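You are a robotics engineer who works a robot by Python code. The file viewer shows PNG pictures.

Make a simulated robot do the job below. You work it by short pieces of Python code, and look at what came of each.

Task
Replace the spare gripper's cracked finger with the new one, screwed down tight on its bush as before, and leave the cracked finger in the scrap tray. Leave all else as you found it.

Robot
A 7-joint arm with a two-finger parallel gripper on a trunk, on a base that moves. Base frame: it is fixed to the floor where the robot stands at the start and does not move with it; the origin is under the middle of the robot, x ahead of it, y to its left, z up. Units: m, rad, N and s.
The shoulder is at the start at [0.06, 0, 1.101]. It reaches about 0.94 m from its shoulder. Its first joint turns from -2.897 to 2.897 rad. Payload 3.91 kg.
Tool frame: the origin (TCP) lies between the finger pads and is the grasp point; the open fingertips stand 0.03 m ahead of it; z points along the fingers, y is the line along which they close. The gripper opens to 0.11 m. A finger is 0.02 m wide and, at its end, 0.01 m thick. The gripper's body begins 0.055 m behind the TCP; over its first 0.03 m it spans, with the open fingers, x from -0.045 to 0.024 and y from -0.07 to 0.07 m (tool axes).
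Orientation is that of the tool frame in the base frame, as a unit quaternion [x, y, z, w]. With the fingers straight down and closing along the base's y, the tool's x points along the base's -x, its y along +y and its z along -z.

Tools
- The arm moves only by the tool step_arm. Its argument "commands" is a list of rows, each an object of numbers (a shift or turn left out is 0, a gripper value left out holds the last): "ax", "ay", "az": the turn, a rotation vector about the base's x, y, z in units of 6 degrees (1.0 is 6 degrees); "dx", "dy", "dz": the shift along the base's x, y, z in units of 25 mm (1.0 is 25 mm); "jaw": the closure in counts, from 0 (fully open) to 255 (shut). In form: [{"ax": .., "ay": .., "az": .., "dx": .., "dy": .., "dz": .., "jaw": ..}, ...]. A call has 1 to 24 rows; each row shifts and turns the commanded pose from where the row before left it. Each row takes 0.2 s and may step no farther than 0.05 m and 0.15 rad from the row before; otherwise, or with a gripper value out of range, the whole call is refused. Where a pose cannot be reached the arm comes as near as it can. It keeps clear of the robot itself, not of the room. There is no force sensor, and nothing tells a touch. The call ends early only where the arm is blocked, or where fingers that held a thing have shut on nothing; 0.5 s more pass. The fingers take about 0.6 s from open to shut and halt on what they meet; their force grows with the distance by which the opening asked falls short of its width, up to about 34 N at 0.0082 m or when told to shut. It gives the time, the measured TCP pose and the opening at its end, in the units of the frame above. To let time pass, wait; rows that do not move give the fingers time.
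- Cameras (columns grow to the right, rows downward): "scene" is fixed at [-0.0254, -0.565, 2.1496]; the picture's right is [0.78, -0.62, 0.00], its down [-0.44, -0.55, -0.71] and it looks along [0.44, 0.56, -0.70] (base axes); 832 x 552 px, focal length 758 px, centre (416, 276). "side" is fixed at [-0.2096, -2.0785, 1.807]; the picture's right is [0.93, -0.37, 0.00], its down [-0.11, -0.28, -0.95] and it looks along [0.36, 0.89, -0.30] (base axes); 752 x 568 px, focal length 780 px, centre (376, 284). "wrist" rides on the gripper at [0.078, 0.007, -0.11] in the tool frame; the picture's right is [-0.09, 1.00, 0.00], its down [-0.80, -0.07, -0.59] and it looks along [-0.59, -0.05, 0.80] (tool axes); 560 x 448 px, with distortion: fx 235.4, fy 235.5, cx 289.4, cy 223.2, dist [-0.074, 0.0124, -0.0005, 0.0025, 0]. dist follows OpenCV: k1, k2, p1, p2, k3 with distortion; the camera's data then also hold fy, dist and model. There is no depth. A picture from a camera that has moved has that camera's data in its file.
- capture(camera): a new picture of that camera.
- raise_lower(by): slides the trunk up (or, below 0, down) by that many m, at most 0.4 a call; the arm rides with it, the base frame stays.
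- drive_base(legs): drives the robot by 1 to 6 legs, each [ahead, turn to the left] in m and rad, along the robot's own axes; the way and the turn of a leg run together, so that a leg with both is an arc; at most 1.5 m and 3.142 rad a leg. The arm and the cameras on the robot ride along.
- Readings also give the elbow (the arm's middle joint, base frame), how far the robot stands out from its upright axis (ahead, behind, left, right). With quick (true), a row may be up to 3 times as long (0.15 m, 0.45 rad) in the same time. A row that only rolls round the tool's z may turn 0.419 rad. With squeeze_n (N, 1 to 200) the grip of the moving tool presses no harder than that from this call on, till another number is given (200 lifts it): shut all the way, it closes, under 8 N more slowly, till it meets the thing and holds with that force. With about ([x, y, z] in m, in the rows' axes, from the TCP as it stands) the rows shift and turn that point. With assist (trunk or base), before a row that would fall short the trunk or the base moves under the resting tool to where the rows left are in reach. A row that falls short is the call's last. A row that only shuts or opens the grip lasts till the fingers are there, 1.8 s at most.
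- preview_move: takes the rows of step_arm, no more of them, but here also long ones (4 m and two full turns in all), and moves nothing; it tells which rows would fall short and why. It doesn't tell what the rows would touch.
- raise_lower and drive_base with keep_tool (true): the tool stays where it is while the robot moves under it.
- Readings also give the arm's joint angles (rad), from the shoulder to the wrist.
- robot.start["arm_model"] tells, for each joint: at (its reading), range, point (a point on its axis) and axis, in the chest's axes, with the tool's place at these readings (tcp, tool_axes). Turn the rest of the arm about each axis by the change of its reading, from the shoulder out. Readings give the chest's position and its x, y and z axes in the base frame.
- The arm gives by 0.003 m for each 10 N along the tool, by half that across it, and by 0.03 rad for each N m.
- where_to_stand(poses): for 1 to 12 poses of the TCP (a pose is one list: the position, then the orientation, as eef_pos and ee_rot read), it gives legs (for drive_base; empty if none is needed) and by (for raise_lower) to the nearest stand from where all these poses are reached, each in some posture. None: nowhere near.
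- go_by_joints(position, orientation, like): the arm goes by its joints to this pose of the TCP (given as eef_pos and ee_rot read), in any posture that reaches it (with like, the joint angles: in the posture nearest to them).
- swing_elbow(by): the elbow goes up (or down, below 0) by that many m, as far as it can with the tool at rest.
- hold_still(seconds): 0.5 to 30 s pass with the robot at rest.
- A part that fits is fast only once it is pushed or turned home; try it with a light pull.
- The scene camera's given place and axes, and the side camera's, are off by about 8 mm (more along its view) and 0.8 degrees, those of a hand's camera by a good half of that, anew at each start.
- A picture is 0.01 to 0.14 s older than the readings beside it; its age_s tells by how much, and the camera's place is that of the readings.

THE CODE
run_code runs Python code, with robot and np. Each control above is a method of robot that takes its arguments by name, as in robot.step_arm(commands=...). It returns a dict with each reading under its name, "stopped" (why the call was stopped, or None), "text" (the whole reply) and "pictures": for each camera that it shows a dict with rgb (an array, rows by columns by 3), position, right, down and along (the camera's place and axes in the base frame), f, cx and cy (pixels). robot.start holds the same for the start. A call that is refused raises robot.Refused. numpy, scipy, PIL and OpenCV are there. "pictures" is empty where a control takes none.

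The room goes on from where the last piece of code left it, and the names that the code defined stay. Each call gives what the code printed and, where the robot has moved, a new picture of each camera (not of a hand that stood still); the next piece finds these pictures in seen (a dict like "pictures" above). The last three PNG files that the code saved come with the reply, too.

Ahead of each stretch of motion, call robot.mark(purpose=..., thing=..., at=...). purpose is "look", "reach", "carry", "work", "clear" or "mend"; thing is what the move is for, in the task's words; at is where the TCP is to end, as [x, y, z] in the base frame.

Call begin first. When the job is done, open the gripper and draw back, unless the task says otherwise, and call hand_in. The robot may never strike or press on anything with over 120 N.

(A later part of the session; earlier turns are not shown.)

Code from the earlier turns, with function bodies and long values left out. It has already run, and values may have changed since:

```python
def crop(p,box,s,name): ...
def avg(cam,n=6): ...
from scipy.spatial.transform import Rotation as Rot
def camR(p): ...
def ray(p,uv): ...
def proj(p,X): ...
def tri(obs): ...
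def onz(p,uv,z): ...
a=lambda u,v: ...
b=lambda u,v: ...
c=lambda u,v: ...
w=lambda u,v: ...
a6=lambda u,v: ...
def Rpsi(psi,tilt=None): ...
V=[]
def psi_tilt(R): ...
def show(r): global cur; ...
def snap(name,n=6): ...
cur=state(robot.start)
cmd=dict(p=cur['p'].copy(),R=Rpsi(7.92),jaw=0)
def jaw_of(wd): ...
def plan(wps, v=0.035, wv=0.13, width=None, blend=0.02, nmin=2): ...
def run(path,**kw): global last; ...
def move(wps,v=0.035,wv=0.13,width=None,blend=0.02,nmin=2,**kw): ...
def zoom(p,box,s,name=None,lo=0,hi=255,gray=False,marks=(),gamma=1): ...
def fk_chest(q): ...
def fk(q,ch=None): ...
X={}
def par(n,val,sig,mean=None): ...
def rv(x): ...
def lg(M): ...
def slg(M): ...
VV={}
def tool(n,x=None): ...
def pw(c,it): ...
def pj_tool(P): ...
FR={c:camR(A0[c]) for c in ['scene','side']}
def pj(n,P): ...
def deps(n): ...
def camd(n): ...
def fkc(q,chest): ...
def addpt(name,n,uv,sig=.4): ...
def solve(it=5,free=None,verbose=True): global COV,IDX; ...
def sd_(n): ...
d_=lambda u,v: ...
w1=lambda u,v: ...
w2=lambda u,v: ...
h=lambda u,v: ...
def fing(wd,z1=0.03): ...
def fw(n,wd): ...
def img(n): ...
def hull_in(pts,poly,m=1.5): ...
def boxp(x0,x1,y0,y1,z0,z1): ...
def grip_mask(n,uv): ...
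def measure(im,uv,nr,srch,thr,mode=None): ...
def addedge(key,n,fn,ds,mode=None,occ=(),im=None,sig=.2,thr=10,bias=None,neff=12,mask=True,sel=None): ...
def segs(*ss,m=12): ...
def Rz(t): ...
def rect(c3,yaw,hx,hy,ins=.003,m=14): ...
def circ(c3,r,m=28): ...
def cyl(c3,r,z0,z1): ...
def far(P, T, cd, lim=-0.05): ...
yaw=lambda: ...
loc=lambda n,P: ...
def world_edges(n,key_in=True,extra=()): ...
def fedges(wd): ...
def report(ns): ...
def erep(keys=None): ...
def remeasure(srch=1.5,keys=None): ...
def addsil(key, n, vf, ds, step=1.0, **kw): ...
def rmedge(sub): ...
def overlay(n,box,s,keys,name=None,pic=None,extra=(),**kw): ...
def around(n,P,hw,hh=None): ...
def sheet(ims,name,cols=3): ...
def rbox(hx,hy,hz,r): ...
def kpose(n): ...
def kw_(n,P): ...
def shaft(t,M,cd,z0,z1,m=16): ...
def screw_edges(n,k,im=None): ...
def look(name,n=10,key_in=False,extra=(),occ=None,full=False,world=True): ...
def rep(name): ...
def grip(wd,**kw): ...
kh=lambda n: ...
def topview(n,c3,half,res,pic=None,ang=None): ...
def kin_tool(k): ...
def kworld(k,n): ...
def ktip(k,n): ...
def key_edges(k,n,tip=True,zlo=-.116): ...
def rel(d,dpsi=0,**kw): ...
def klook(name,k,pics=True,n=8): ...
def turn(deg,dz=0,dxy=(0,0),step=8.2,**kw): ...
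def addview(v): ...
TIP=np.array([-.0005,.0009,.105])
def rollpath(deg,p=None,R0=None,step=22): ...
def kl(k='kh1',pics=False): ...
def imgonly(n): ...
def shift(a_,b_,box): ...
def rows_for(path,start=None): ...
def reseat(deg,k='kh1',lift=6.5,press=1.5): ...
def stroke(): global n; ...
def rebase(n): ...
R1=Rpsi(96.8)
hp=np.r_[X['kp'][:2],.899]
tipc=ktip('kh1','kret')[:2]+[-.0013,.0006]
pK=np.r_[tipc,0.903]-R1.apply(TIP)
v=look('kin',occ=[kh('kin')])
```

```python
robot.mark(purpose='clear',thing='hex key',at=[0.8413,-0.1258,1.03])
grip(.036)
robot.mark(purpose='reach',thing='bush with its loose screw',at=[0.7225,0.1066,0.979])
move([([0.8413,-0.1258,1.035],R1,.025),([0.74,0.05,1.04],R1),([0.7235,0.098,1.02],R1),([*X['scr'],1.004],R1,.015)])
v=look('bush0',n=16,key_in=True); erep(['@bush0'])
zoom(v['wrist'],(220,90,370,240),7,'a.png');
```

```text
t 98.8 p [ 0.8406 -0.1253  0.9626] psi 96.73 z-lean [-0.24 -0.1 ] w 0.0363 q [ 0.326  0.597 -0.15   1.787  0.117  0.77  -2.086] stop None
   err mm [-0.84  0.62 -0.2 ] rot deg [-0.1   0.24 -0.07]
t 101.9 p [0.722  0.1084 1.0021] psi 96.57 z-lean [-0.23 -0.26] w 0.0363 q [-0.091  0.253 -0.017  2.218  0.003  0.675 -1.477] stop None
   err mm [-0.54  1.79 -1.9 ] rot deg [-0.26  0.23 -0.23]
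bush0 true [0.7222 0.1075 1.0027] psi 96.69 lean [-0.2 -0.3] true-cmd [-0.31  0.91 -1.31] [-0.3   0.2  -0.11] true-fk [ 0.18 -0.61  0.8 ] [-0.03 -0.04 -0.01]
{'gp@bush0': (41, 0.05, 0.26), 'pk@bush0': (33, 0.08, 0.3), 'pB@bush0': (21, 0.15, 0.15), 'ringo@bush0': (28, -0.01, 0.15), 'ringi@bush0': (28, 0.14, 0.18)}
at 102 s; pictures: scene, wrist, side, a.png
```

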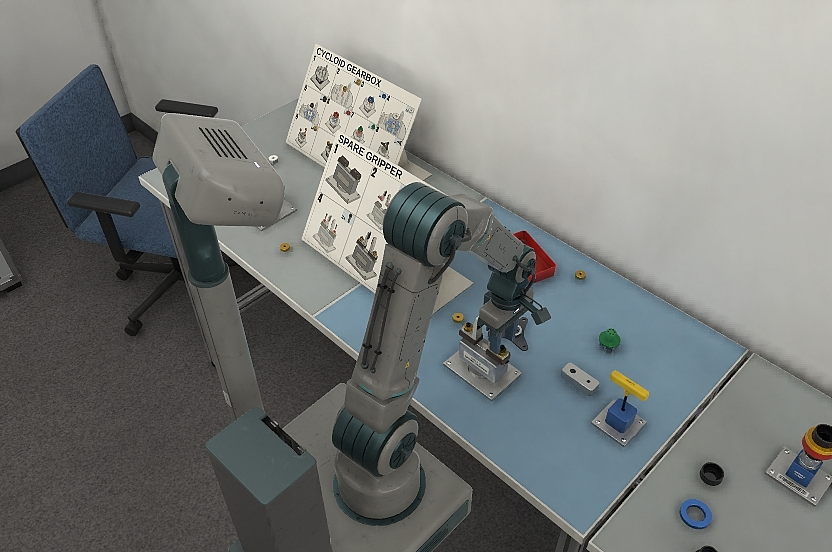

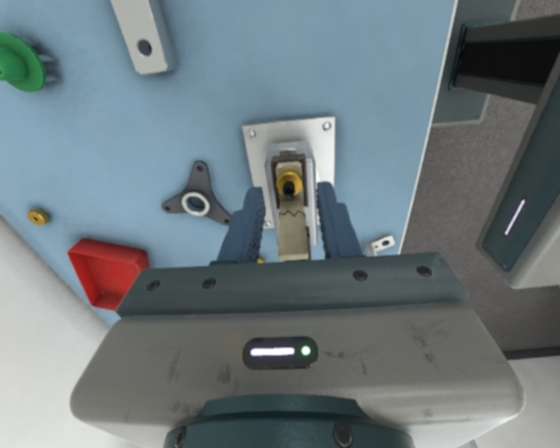

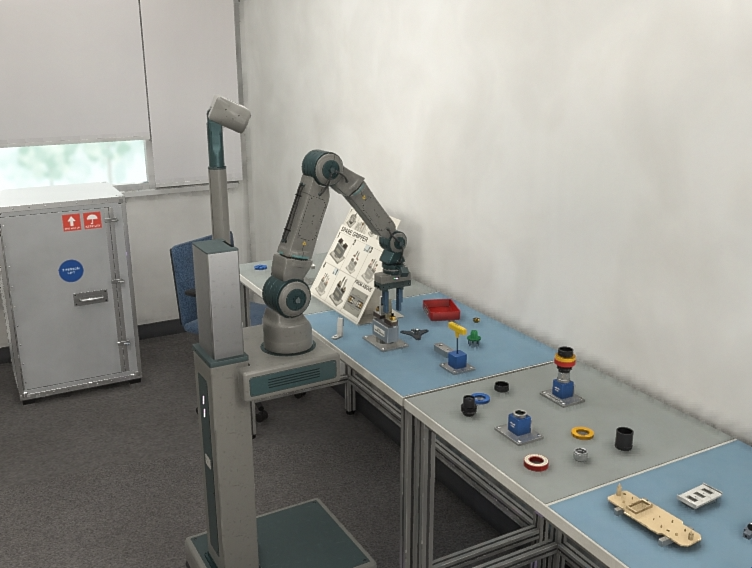

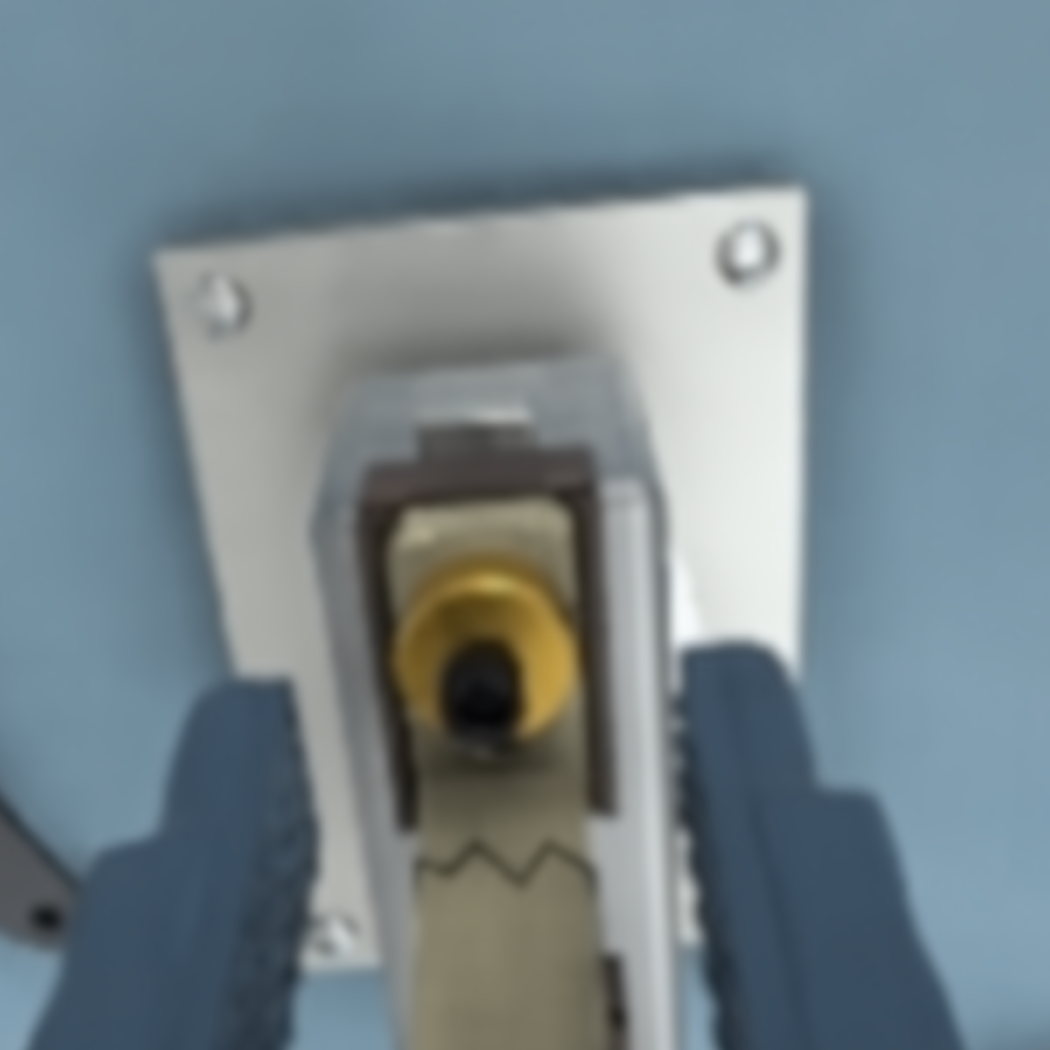

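```python
def L(P): return (np.atleast_2d(P)-np.r_[X['gp'][:2],0])@Rz(yaw())
def wire(x0,x1,y0,y1,z0,z1):
    r=lambda z:[[x0,y0,z],[x1,y0,z],[x1,y1,z],[x0,y1,z],[x0,y0,z]]
    return [r(z0),r(z1)]+[[[x,y,z0],[x,y,z1]] for x in(x0,x1) for y in(y0,y1)]
q1=lambda u,v:(280+u/11,v/11); q2=lambda u,v:(220+u/7,80+v/7); q3=lambda u,v:(220+u/7,90+v/7)
for nm,o in dict(pin=[('way1',q1(541,392)),('k_above',q2(409,435))],bt1=[('way1',q1(980,322)),('k_above',q2(333,482))],bt2=[('way1',q1(1066,258)),('k_above',q2(300,468))],car=[('way1',q1(332,843)),('bush0',q3(357,497)),('k_above',q2(612,432))]).items():
    P,e=tri([(camd(n),uv) for n,uv in o]); print(nm,L(P),e)
def model(zf=.948,zc=.943):
    W=wire(-.01,.01,-.06,-.016,zc,zf)+wire(-.01,.01,-.022,-.016,zf,1.004)+wire(-.013,.013,-.062,-.014,zc-.011,zc)
    for z in(zf,.956): c_=circ([0,-.046,z],.01,24)[0]; W.append(np.r_[c_,c_[:1]])
    return [loc('gp',w_) for w_ in W]
ims=[]
for n,hw in [('bush0',35),('k22',35),('k_above',35),('k6',35),('scene',22),('side',17)]:
    pic=V[1][n] if n in FR else VV[n]['wrist']; ims.append(zoom(pic,around(n,loc('gp',[0,-.038,.955]),hw),300/hw,marks=[pj(n,w_) for w_ in model()]))
sheet(ims[:4],'a.png',2); sheet(ims[4:],'b.png',2)
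zoom(VV['drive']['wrist'],(430,80,560,240),8,'c.png');
```

```text
pin [[-0.0001 -0.0313  0.9449]] [array([ 0.1, -0.3]), array([ 0.2, -0. ])]
bt1 [[ 0.0093 -0.0205  1.0039]] [array([ 0.2, -0.4]), array([ 0.2, -0. ])]
bt2 [[ 0.0096 -0.0162  1.005 ]] [array([ 0.1, -0.2]), array([ 0.1, -0. ])]
car [[ 0.013  -0.0598  0.9412]] [array([-0.8,  0.1]), array([0.8, 1. ]), array([ 0.5, -0.7])]
at 102 s; pictures: a.png, b.png, c.png
```

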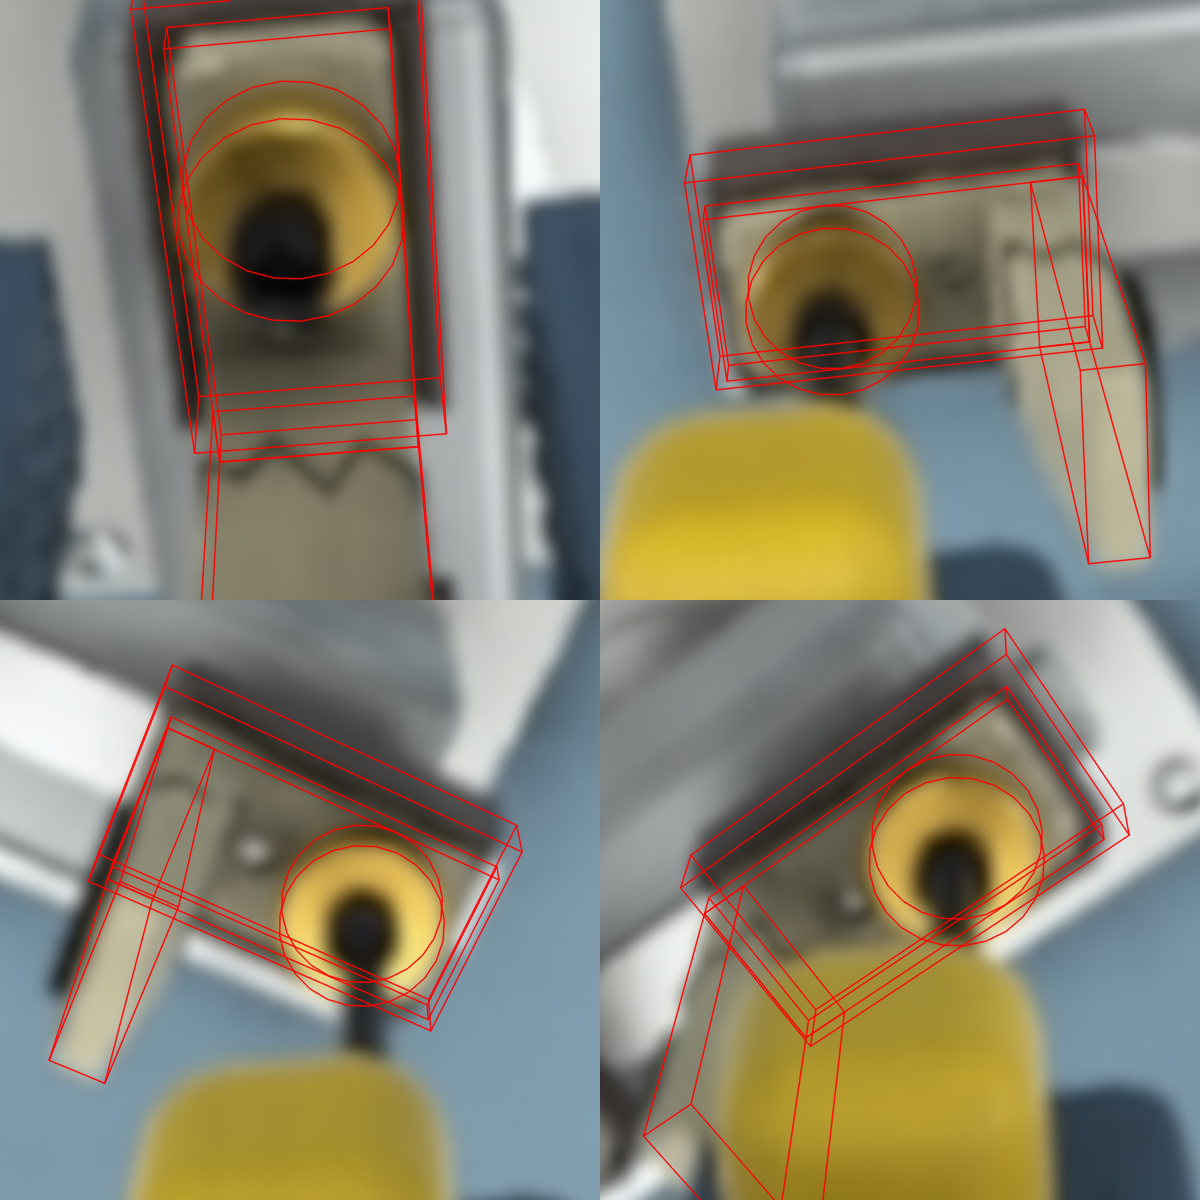

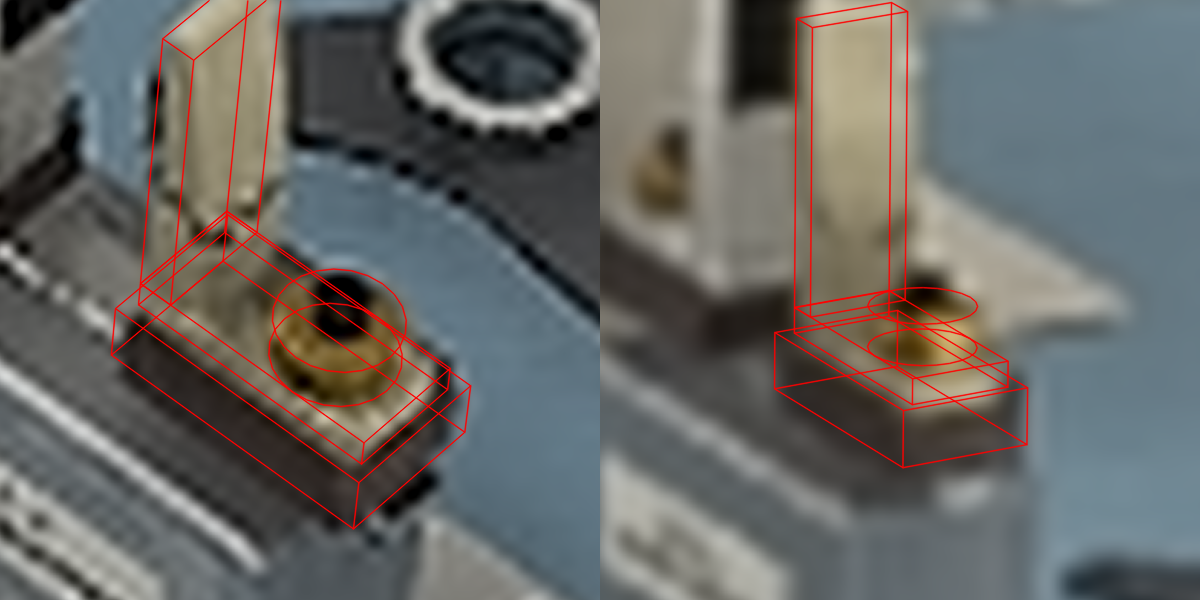

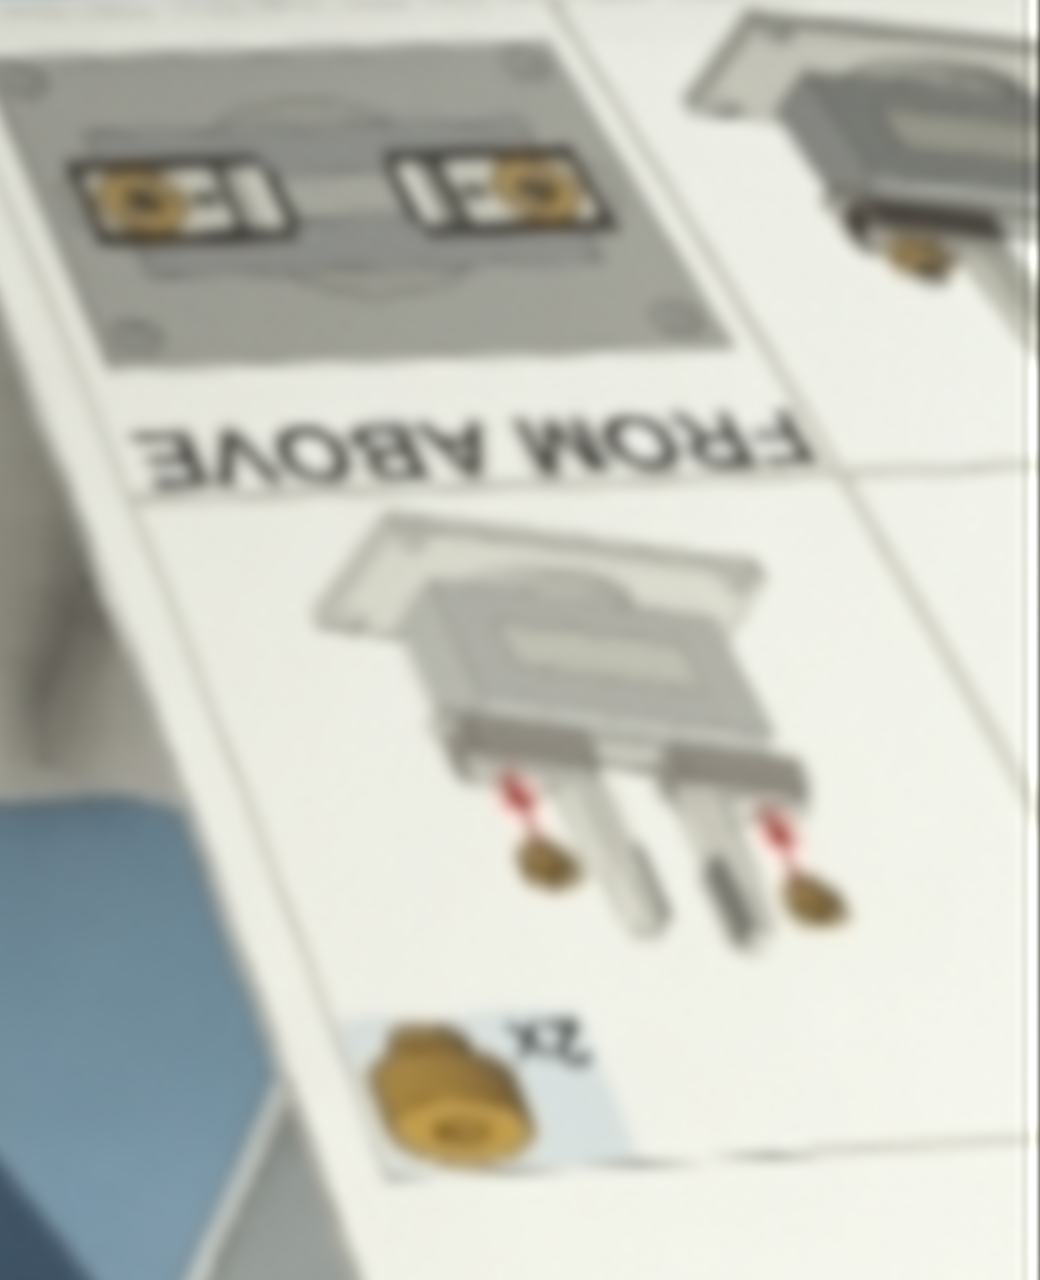

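```python
def rebase(n,g=1.,gr=.6):
    t,M=tool(n); cmd['p']=cmd['p']+g*(t-cmd['p']); cmd['R']=Rot.from_rotvec(gr*(Rot.from_matrix(M)*cmd['R'].inv()).as_rotvec())*cmd['R']
rebase('bush0',.8)
move([([*X['scr'],.9785],R1)],v=.012,width=.03)
v=look('bush1',key_in=True)
def trio(n,P,name='b.png',marks=None,hw=(20,16,36)):
    v=VV[n]; mk=lambda c_:[pj(c_,m) for m in marks] if marks else []
    sheet([zoom(v['wrist' if c_==n else c_],around(c_,P,h_*.75,h_),300/h_,marks=mk(c_)) for c_,h_ in zip(['scene','side',n],hw)],name)
trio('bush1',[*X['scr'],.955])
```

```text
t 103.3 p [0.7217 0.1086 0.9809] psi 96.65 z-lean [0.15 0.17] w 0.0291 q [-0.12   0.3   -0.056  2.241  0.035  0.599 -1.51 ] stop None
   err mm [-0.84  1.99  2.4 ] rot deg [ 0.17 -0.15 -0.15]
bush1 true [0.7224 0.1071 0.9798] psi 96.69 lean [0.1  0.08] true-cmd [-0.12  0.47  1.34] [ 0.08 -0.1  -0.11] true-fk [0.35 0.04 0.95] [-0.05 -0.03  0.08]
at 103 s; pictures: scene, wrist, side, b.png
```

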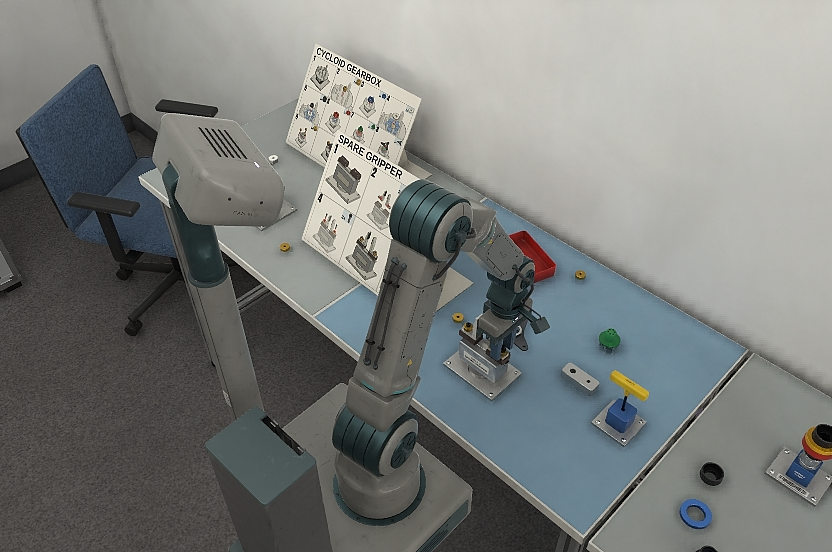

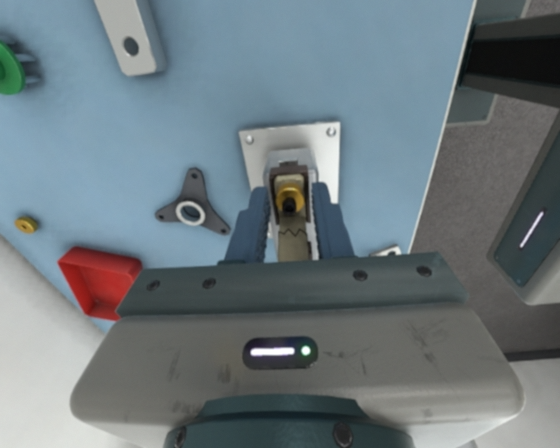

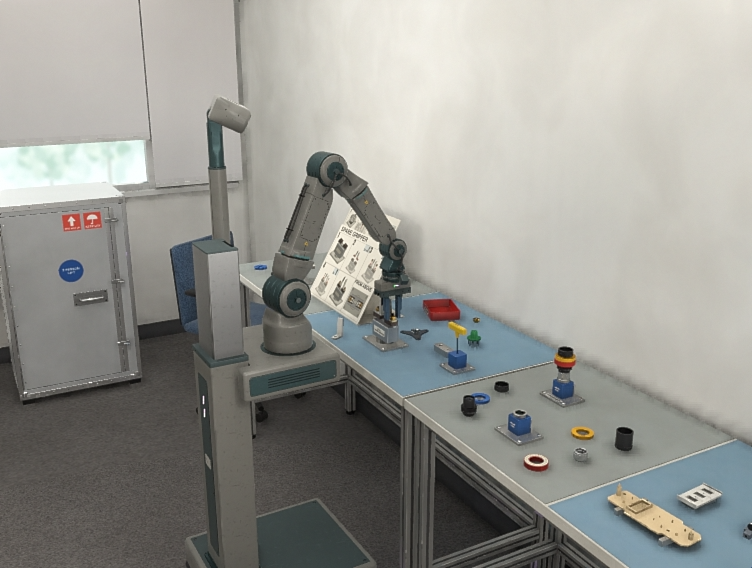

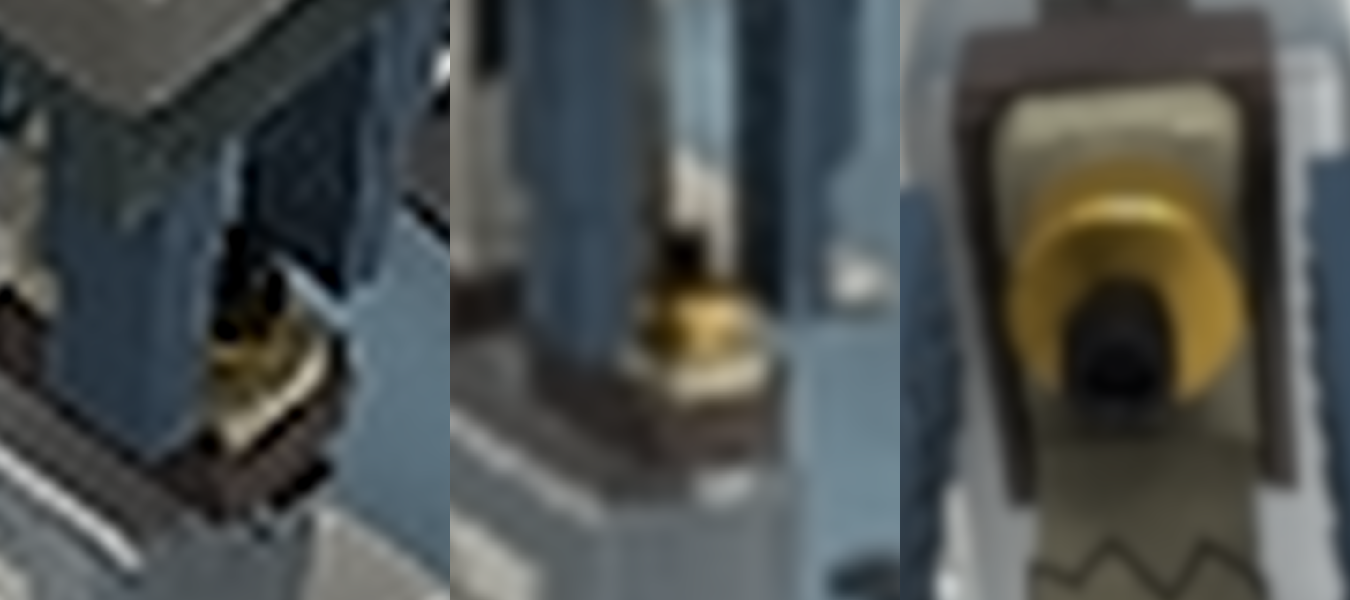

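```python
p_=cmd['p']+[0,-.0004,-.0016]
run([(p_,cmd['R'],None),(p_,cmd['R'],255)])
v=look('bush2',key_in=True); trio('bush2',[*X['scr'],.955],'a.png')
robot.mark(purpose='carry',thing='bush with its screw to the parking block',at=[0.854,0.0174,0.902])
rel([0,0,7],v=.0025)
v=look('bush3',key_in=True); trio('bush3',[*X['scr'],.955])
```

```text
t 104.0 p [0.7218 0.1081 0.9788] psi 96.65 z-lean [0.15 0.17] w 0.0184 q [-0.12   0.302 -0.056  2.241  0.035  0.595 -1.51 ] stop None
   err mm [-0.74  1.89  1.9 ] rot deg [ 0.17 -0.15 -0.15]
bush2 true [0.7223 0.1071 0.9785] psi 96.71 lean [0.18 0.09] true-cmd [-0.22  0.93  1.64] [ 0.09 -0.18 -0.09] true-fk [-0.22  0.01  0.39] [-0.05 -0.    0.11]
t 105.1 p [0.722  0.1066 0.9857] psi 96.65 z-lean [0.15 0.17] w 0.0184 q [-0.119  0.29  -0.056  2.238  0.033  0.613 -1.51 ] stop None
   err mm [-0.54  0.39  1.8 ] rot deg [ 0.17 -0.15 -0.15]
bush3 true [0.7223 0.1063 0.9846] psi 96.66 lean [0.08 0.07] true-cmd [-0.23  0.13  0.7 ] [ 0.07 -0.08 -0.14] true-fk [ 0.43 -0.2   1.25] [-0.03 -0.07  0.02]
at 105 s; pictures: scene, wrist, side, a.png, b.png
```

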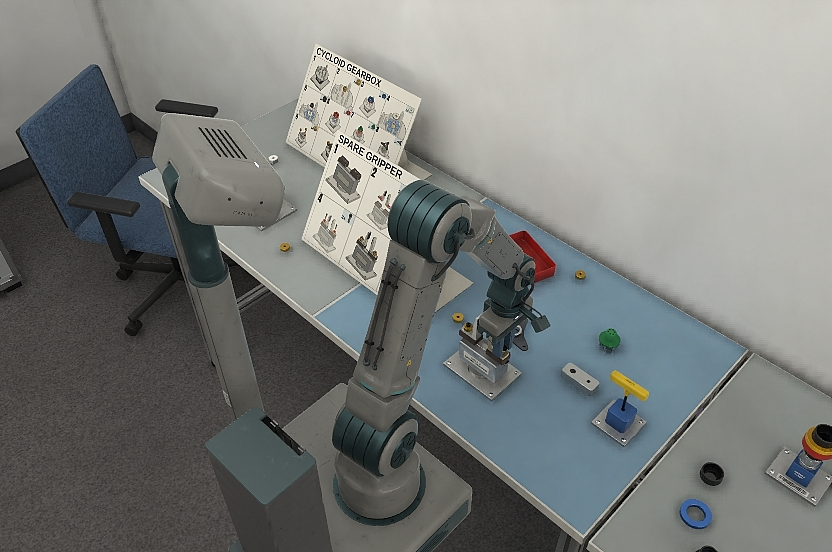

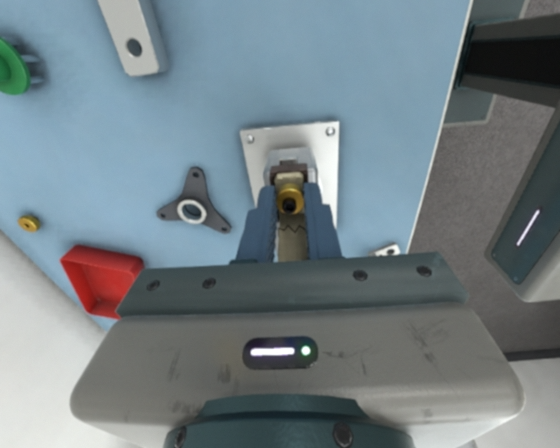

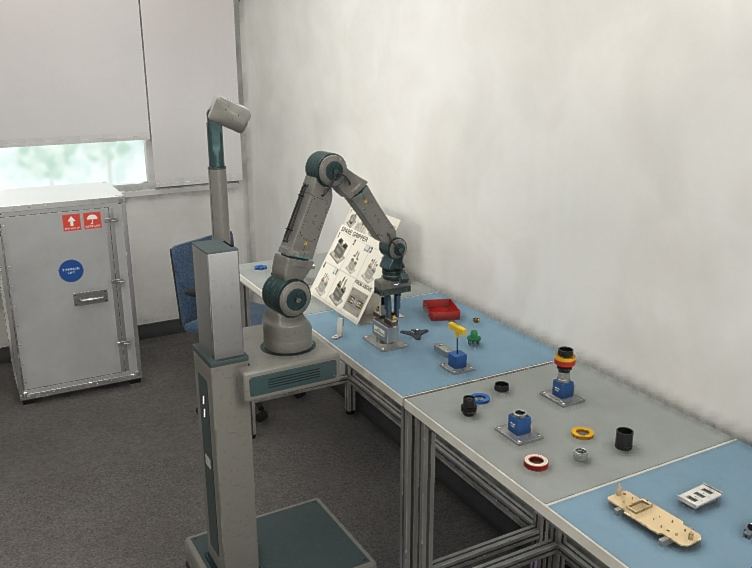

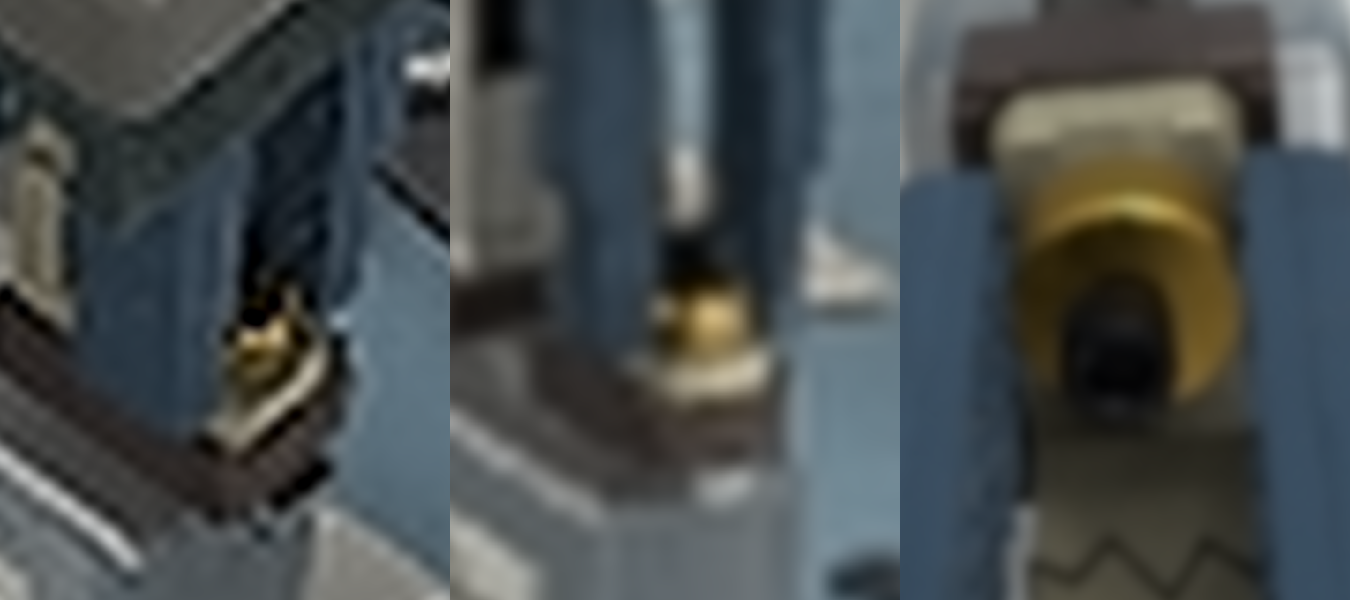

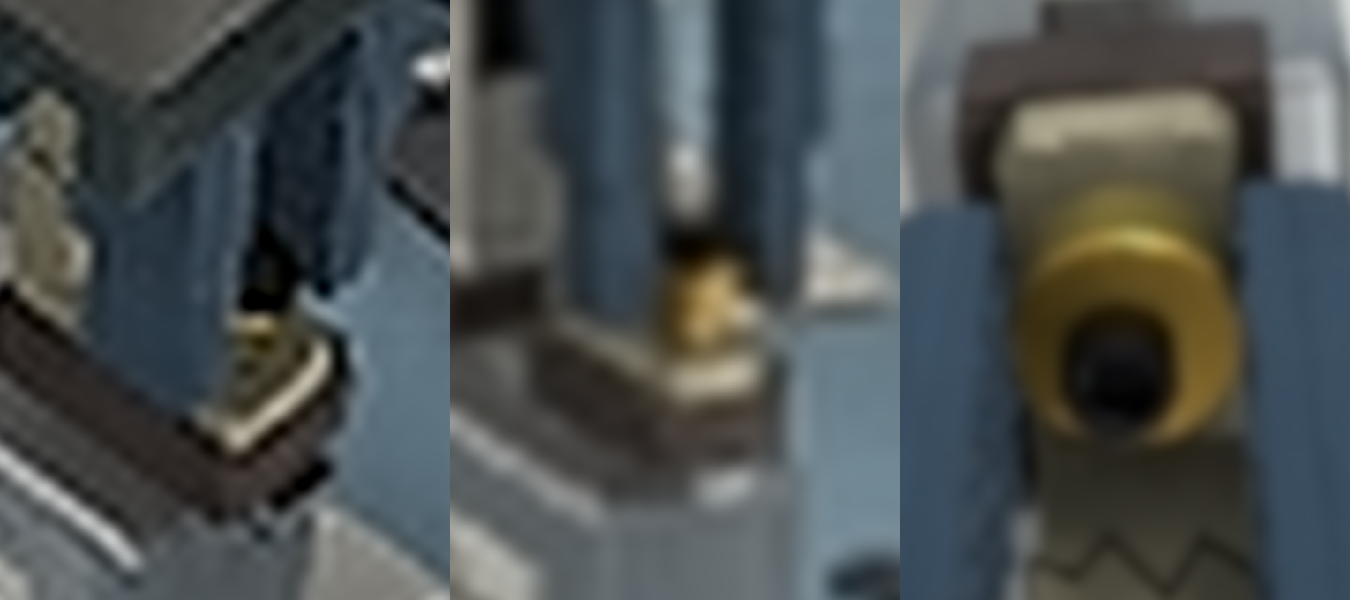

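```python
rel([0,0,33],v=.012)
v=look('bush4',key_in=True,n=16); trio('bush4',[*X['scr'],.968])
t,M=tool('bush4')
hb=[t+np.array(w_)@M.T for w_ in wire(-.045,.024,-.07,.07,-.085,-.055)+wire(.06,.11,-.02,.035,-.135,-.10)]
sheet([zoom(v[c_],around(c_,t+[0,0,.07],h_),330/h_,marks=[pj(c_,m) for m in hb]) for c_,h_ in [('scene',66),('side',44)]],'a.png')
```

```text
t 106.3 p [0.7222 0.1078 1.0174] psi 96.49 z-lean [0.31 0.18] w 0.0184 q [-0.12   0.22  -0.056  2.208  0.024  0.71  -1.499] stop None
   err mm [-0.34  1.59  0.5 ] rot deg [ 0.18 -0.31 -0.31]
bush4 true [0.7222 0.1068 1.0167] psi 96.64 lean [0.12 0.12] true-cmd [-0.38  0.56 -0.23] [ 0.12 -0.12 -0.16] true-fk [-0.39 -0.14 -0.43] [-0.05  0.04  0.11]
at 106 s; pictures: scene, wrist, side, b.png, a.png
```

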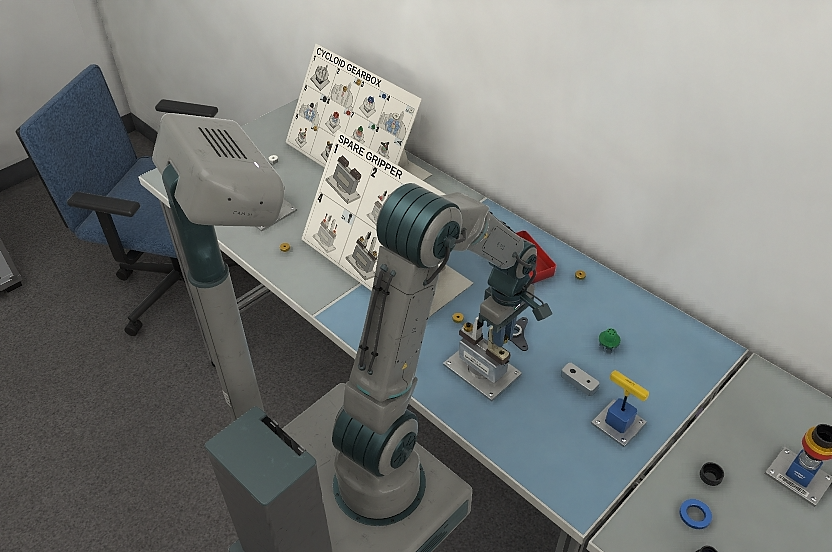

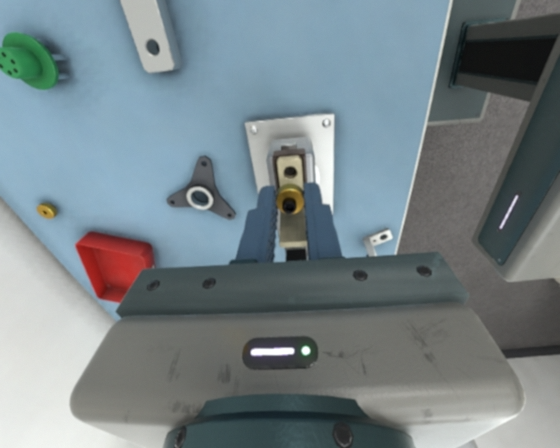

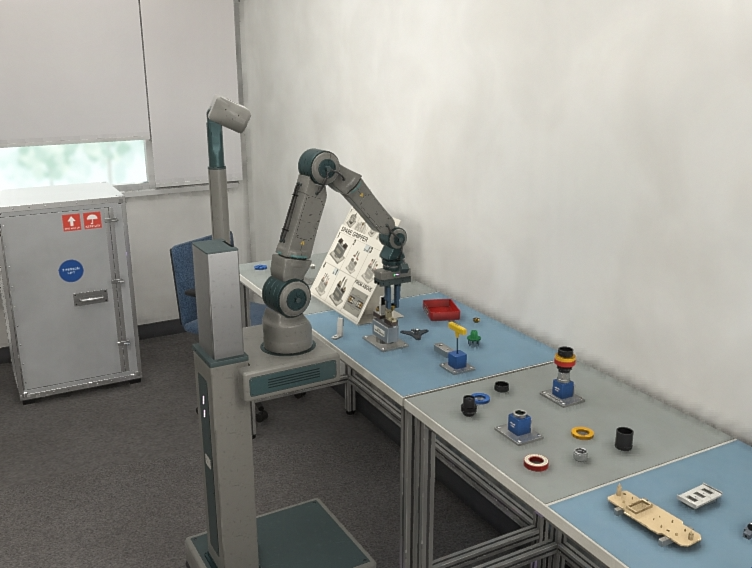

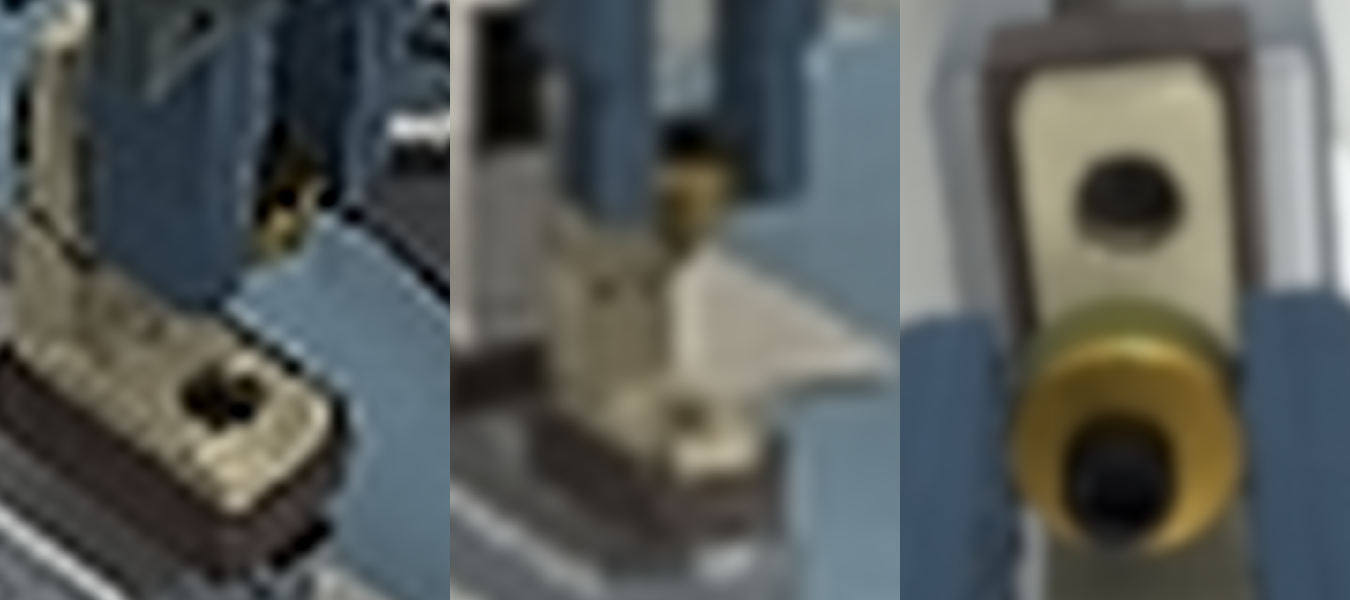

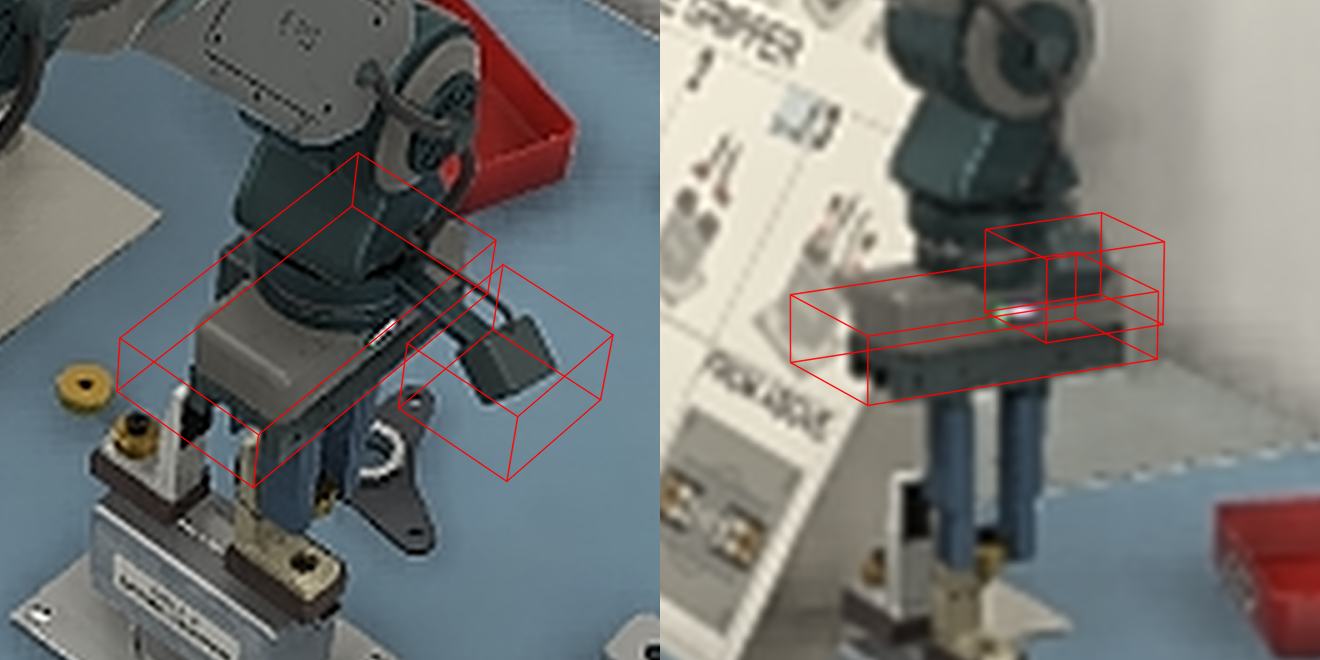

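```python
t,M=tool('bush2'); BT=(np.r_[X['scr'],.9455]-t)@M; BT[1]=0; print('flange bottom in tool',BT)
PB=loc('pk',[0,.02,X['pk'][2]])[0]; print(PB)
rebase('bush4',.7,.5)
pP=PB-R1.apply(BT)
move([([0.79,0.06,1.01],R1),(pP+[0,0,.04],R1),(pP+[0,0,.017],R1,.012)])
v=look('park0',key_in=True,occ=[lambda:cyl(tool('park0')[0],.01,tool('park0')[0][2]-.034,tool('park0')[0][2]-.016)]); erep(['@park0'])
t,M=tool('park0'); print((t+M@BT-PB)*1e3); trio('park0',PB+[0,0,.01])
```

```text
flange bottom in tool [0.0006 0.     0.033 ]
[0.854  0.0174 0.8688]
t 108.5 p [0.8544 0.0179 0.9206] psi 96.65 z-lean [0.23 0.26] w 0.0184 q [ 0.117  0.648 -0.059  1.841  0.065  0.651 -1.765] stop None
   err mm [ 0.5  -0.11  1.75] rot deg [ 0.26 -0.23 -0.15]
park0 true [0.8549 0.0168 0.9201] psi 96.72 lean [0.21 0.23] true-cmd [ 1.03 -1.2   1.3 ] [ 0.23 -0.21 -0.08] true-fk [-0.82 -0.41  0.23] [ 0.09 -0.03  0.02]
{'kp@park0': (17, 0.1, 0.26), 'gp@park0': (24, -0.03, 0.19), 'pk@park0': (36, 0.12, 0.24), 'pB@park0': (2, 0.17, 0.19), 'pS@park0': (25, 0.11, 0.31)}
[ 1.1471 -1.0656 18.2951]
at 108 s; pictures: scene, wrist, side, b.png
```

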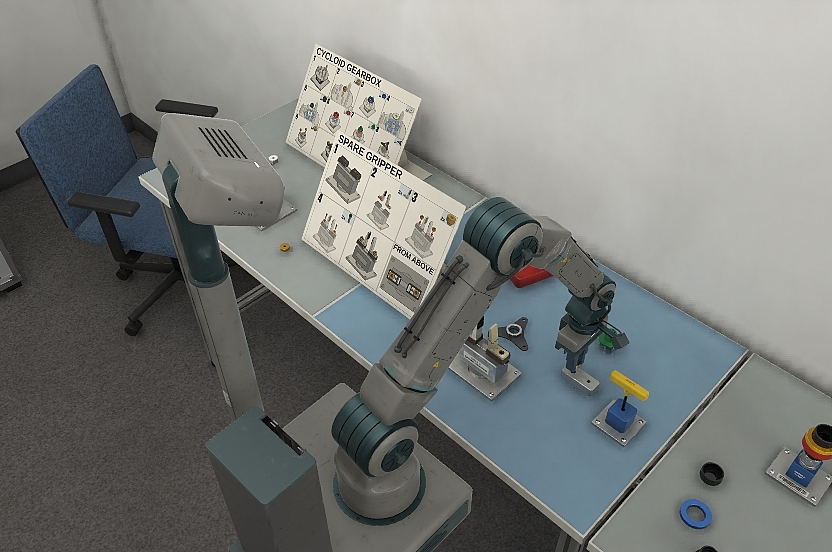

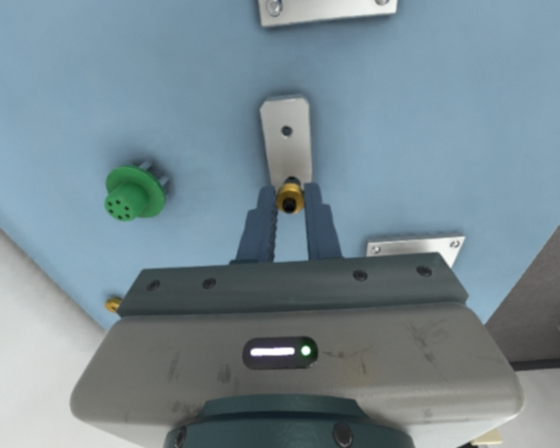

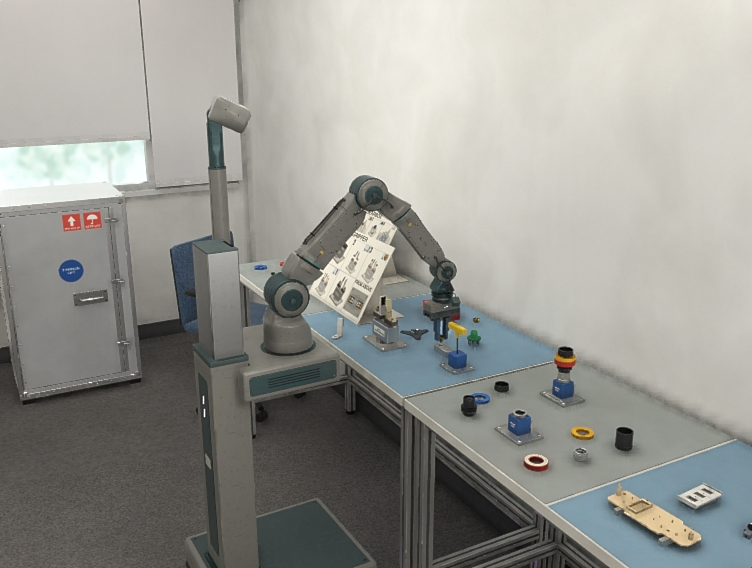

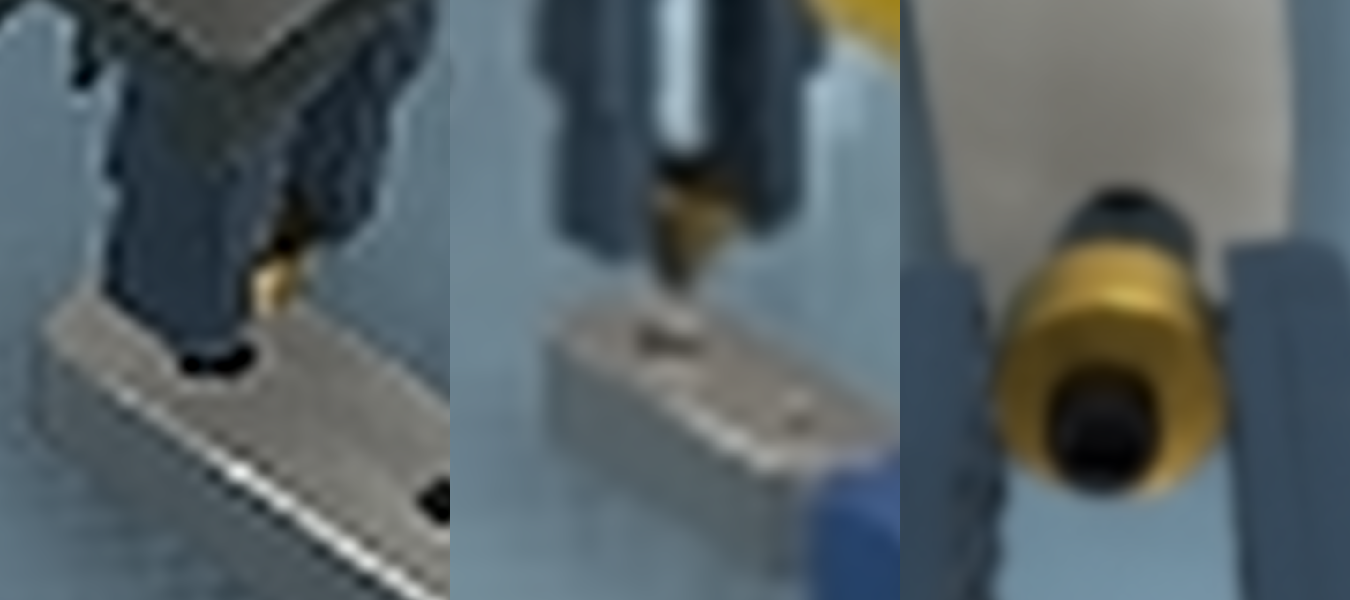

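```python
rebase('park0',.9,.5)
move([(pP+[0,0,.011],R1,.005),(pP+[0,0,.0001],R1,.004)])
v=look('park1',key_in=True,occ=[lambda:cyl(tool('park1')[0],.01,tool('park1')[0][2]-.034,tool('park1')[0][2]-.016)])
t,M=tool('park1'); print((t+M@BT-PB)*1e3); trio('park1',PB+[0,0,.01])
```

```text
t 110.1 p [0.8534 0.0192 0.9024] psi 96.97 z-lean [-0.08 -0.09] w 0.0184 q [ 0.115  0.681 -0.056  1.848  0.061  0.614 -1.761] stop None
   err mm [-0.5   1.19  0.45] rot deg [-0.09  0.08  0.17]
park1 true [0.8533 0.0185 0.9017] psi 97.01 lean [-0.1  -0.01] true-cmd [-0.56  0.5  -0.28] [-0.01  0.1   0.21] true-fk [-0.31  0.05 -0.01] [0.08 0.09 0.12]
[-0.6176  0.4948 -0.1773]
at 110 s; pictures: scene, wrist, side, b.png
```

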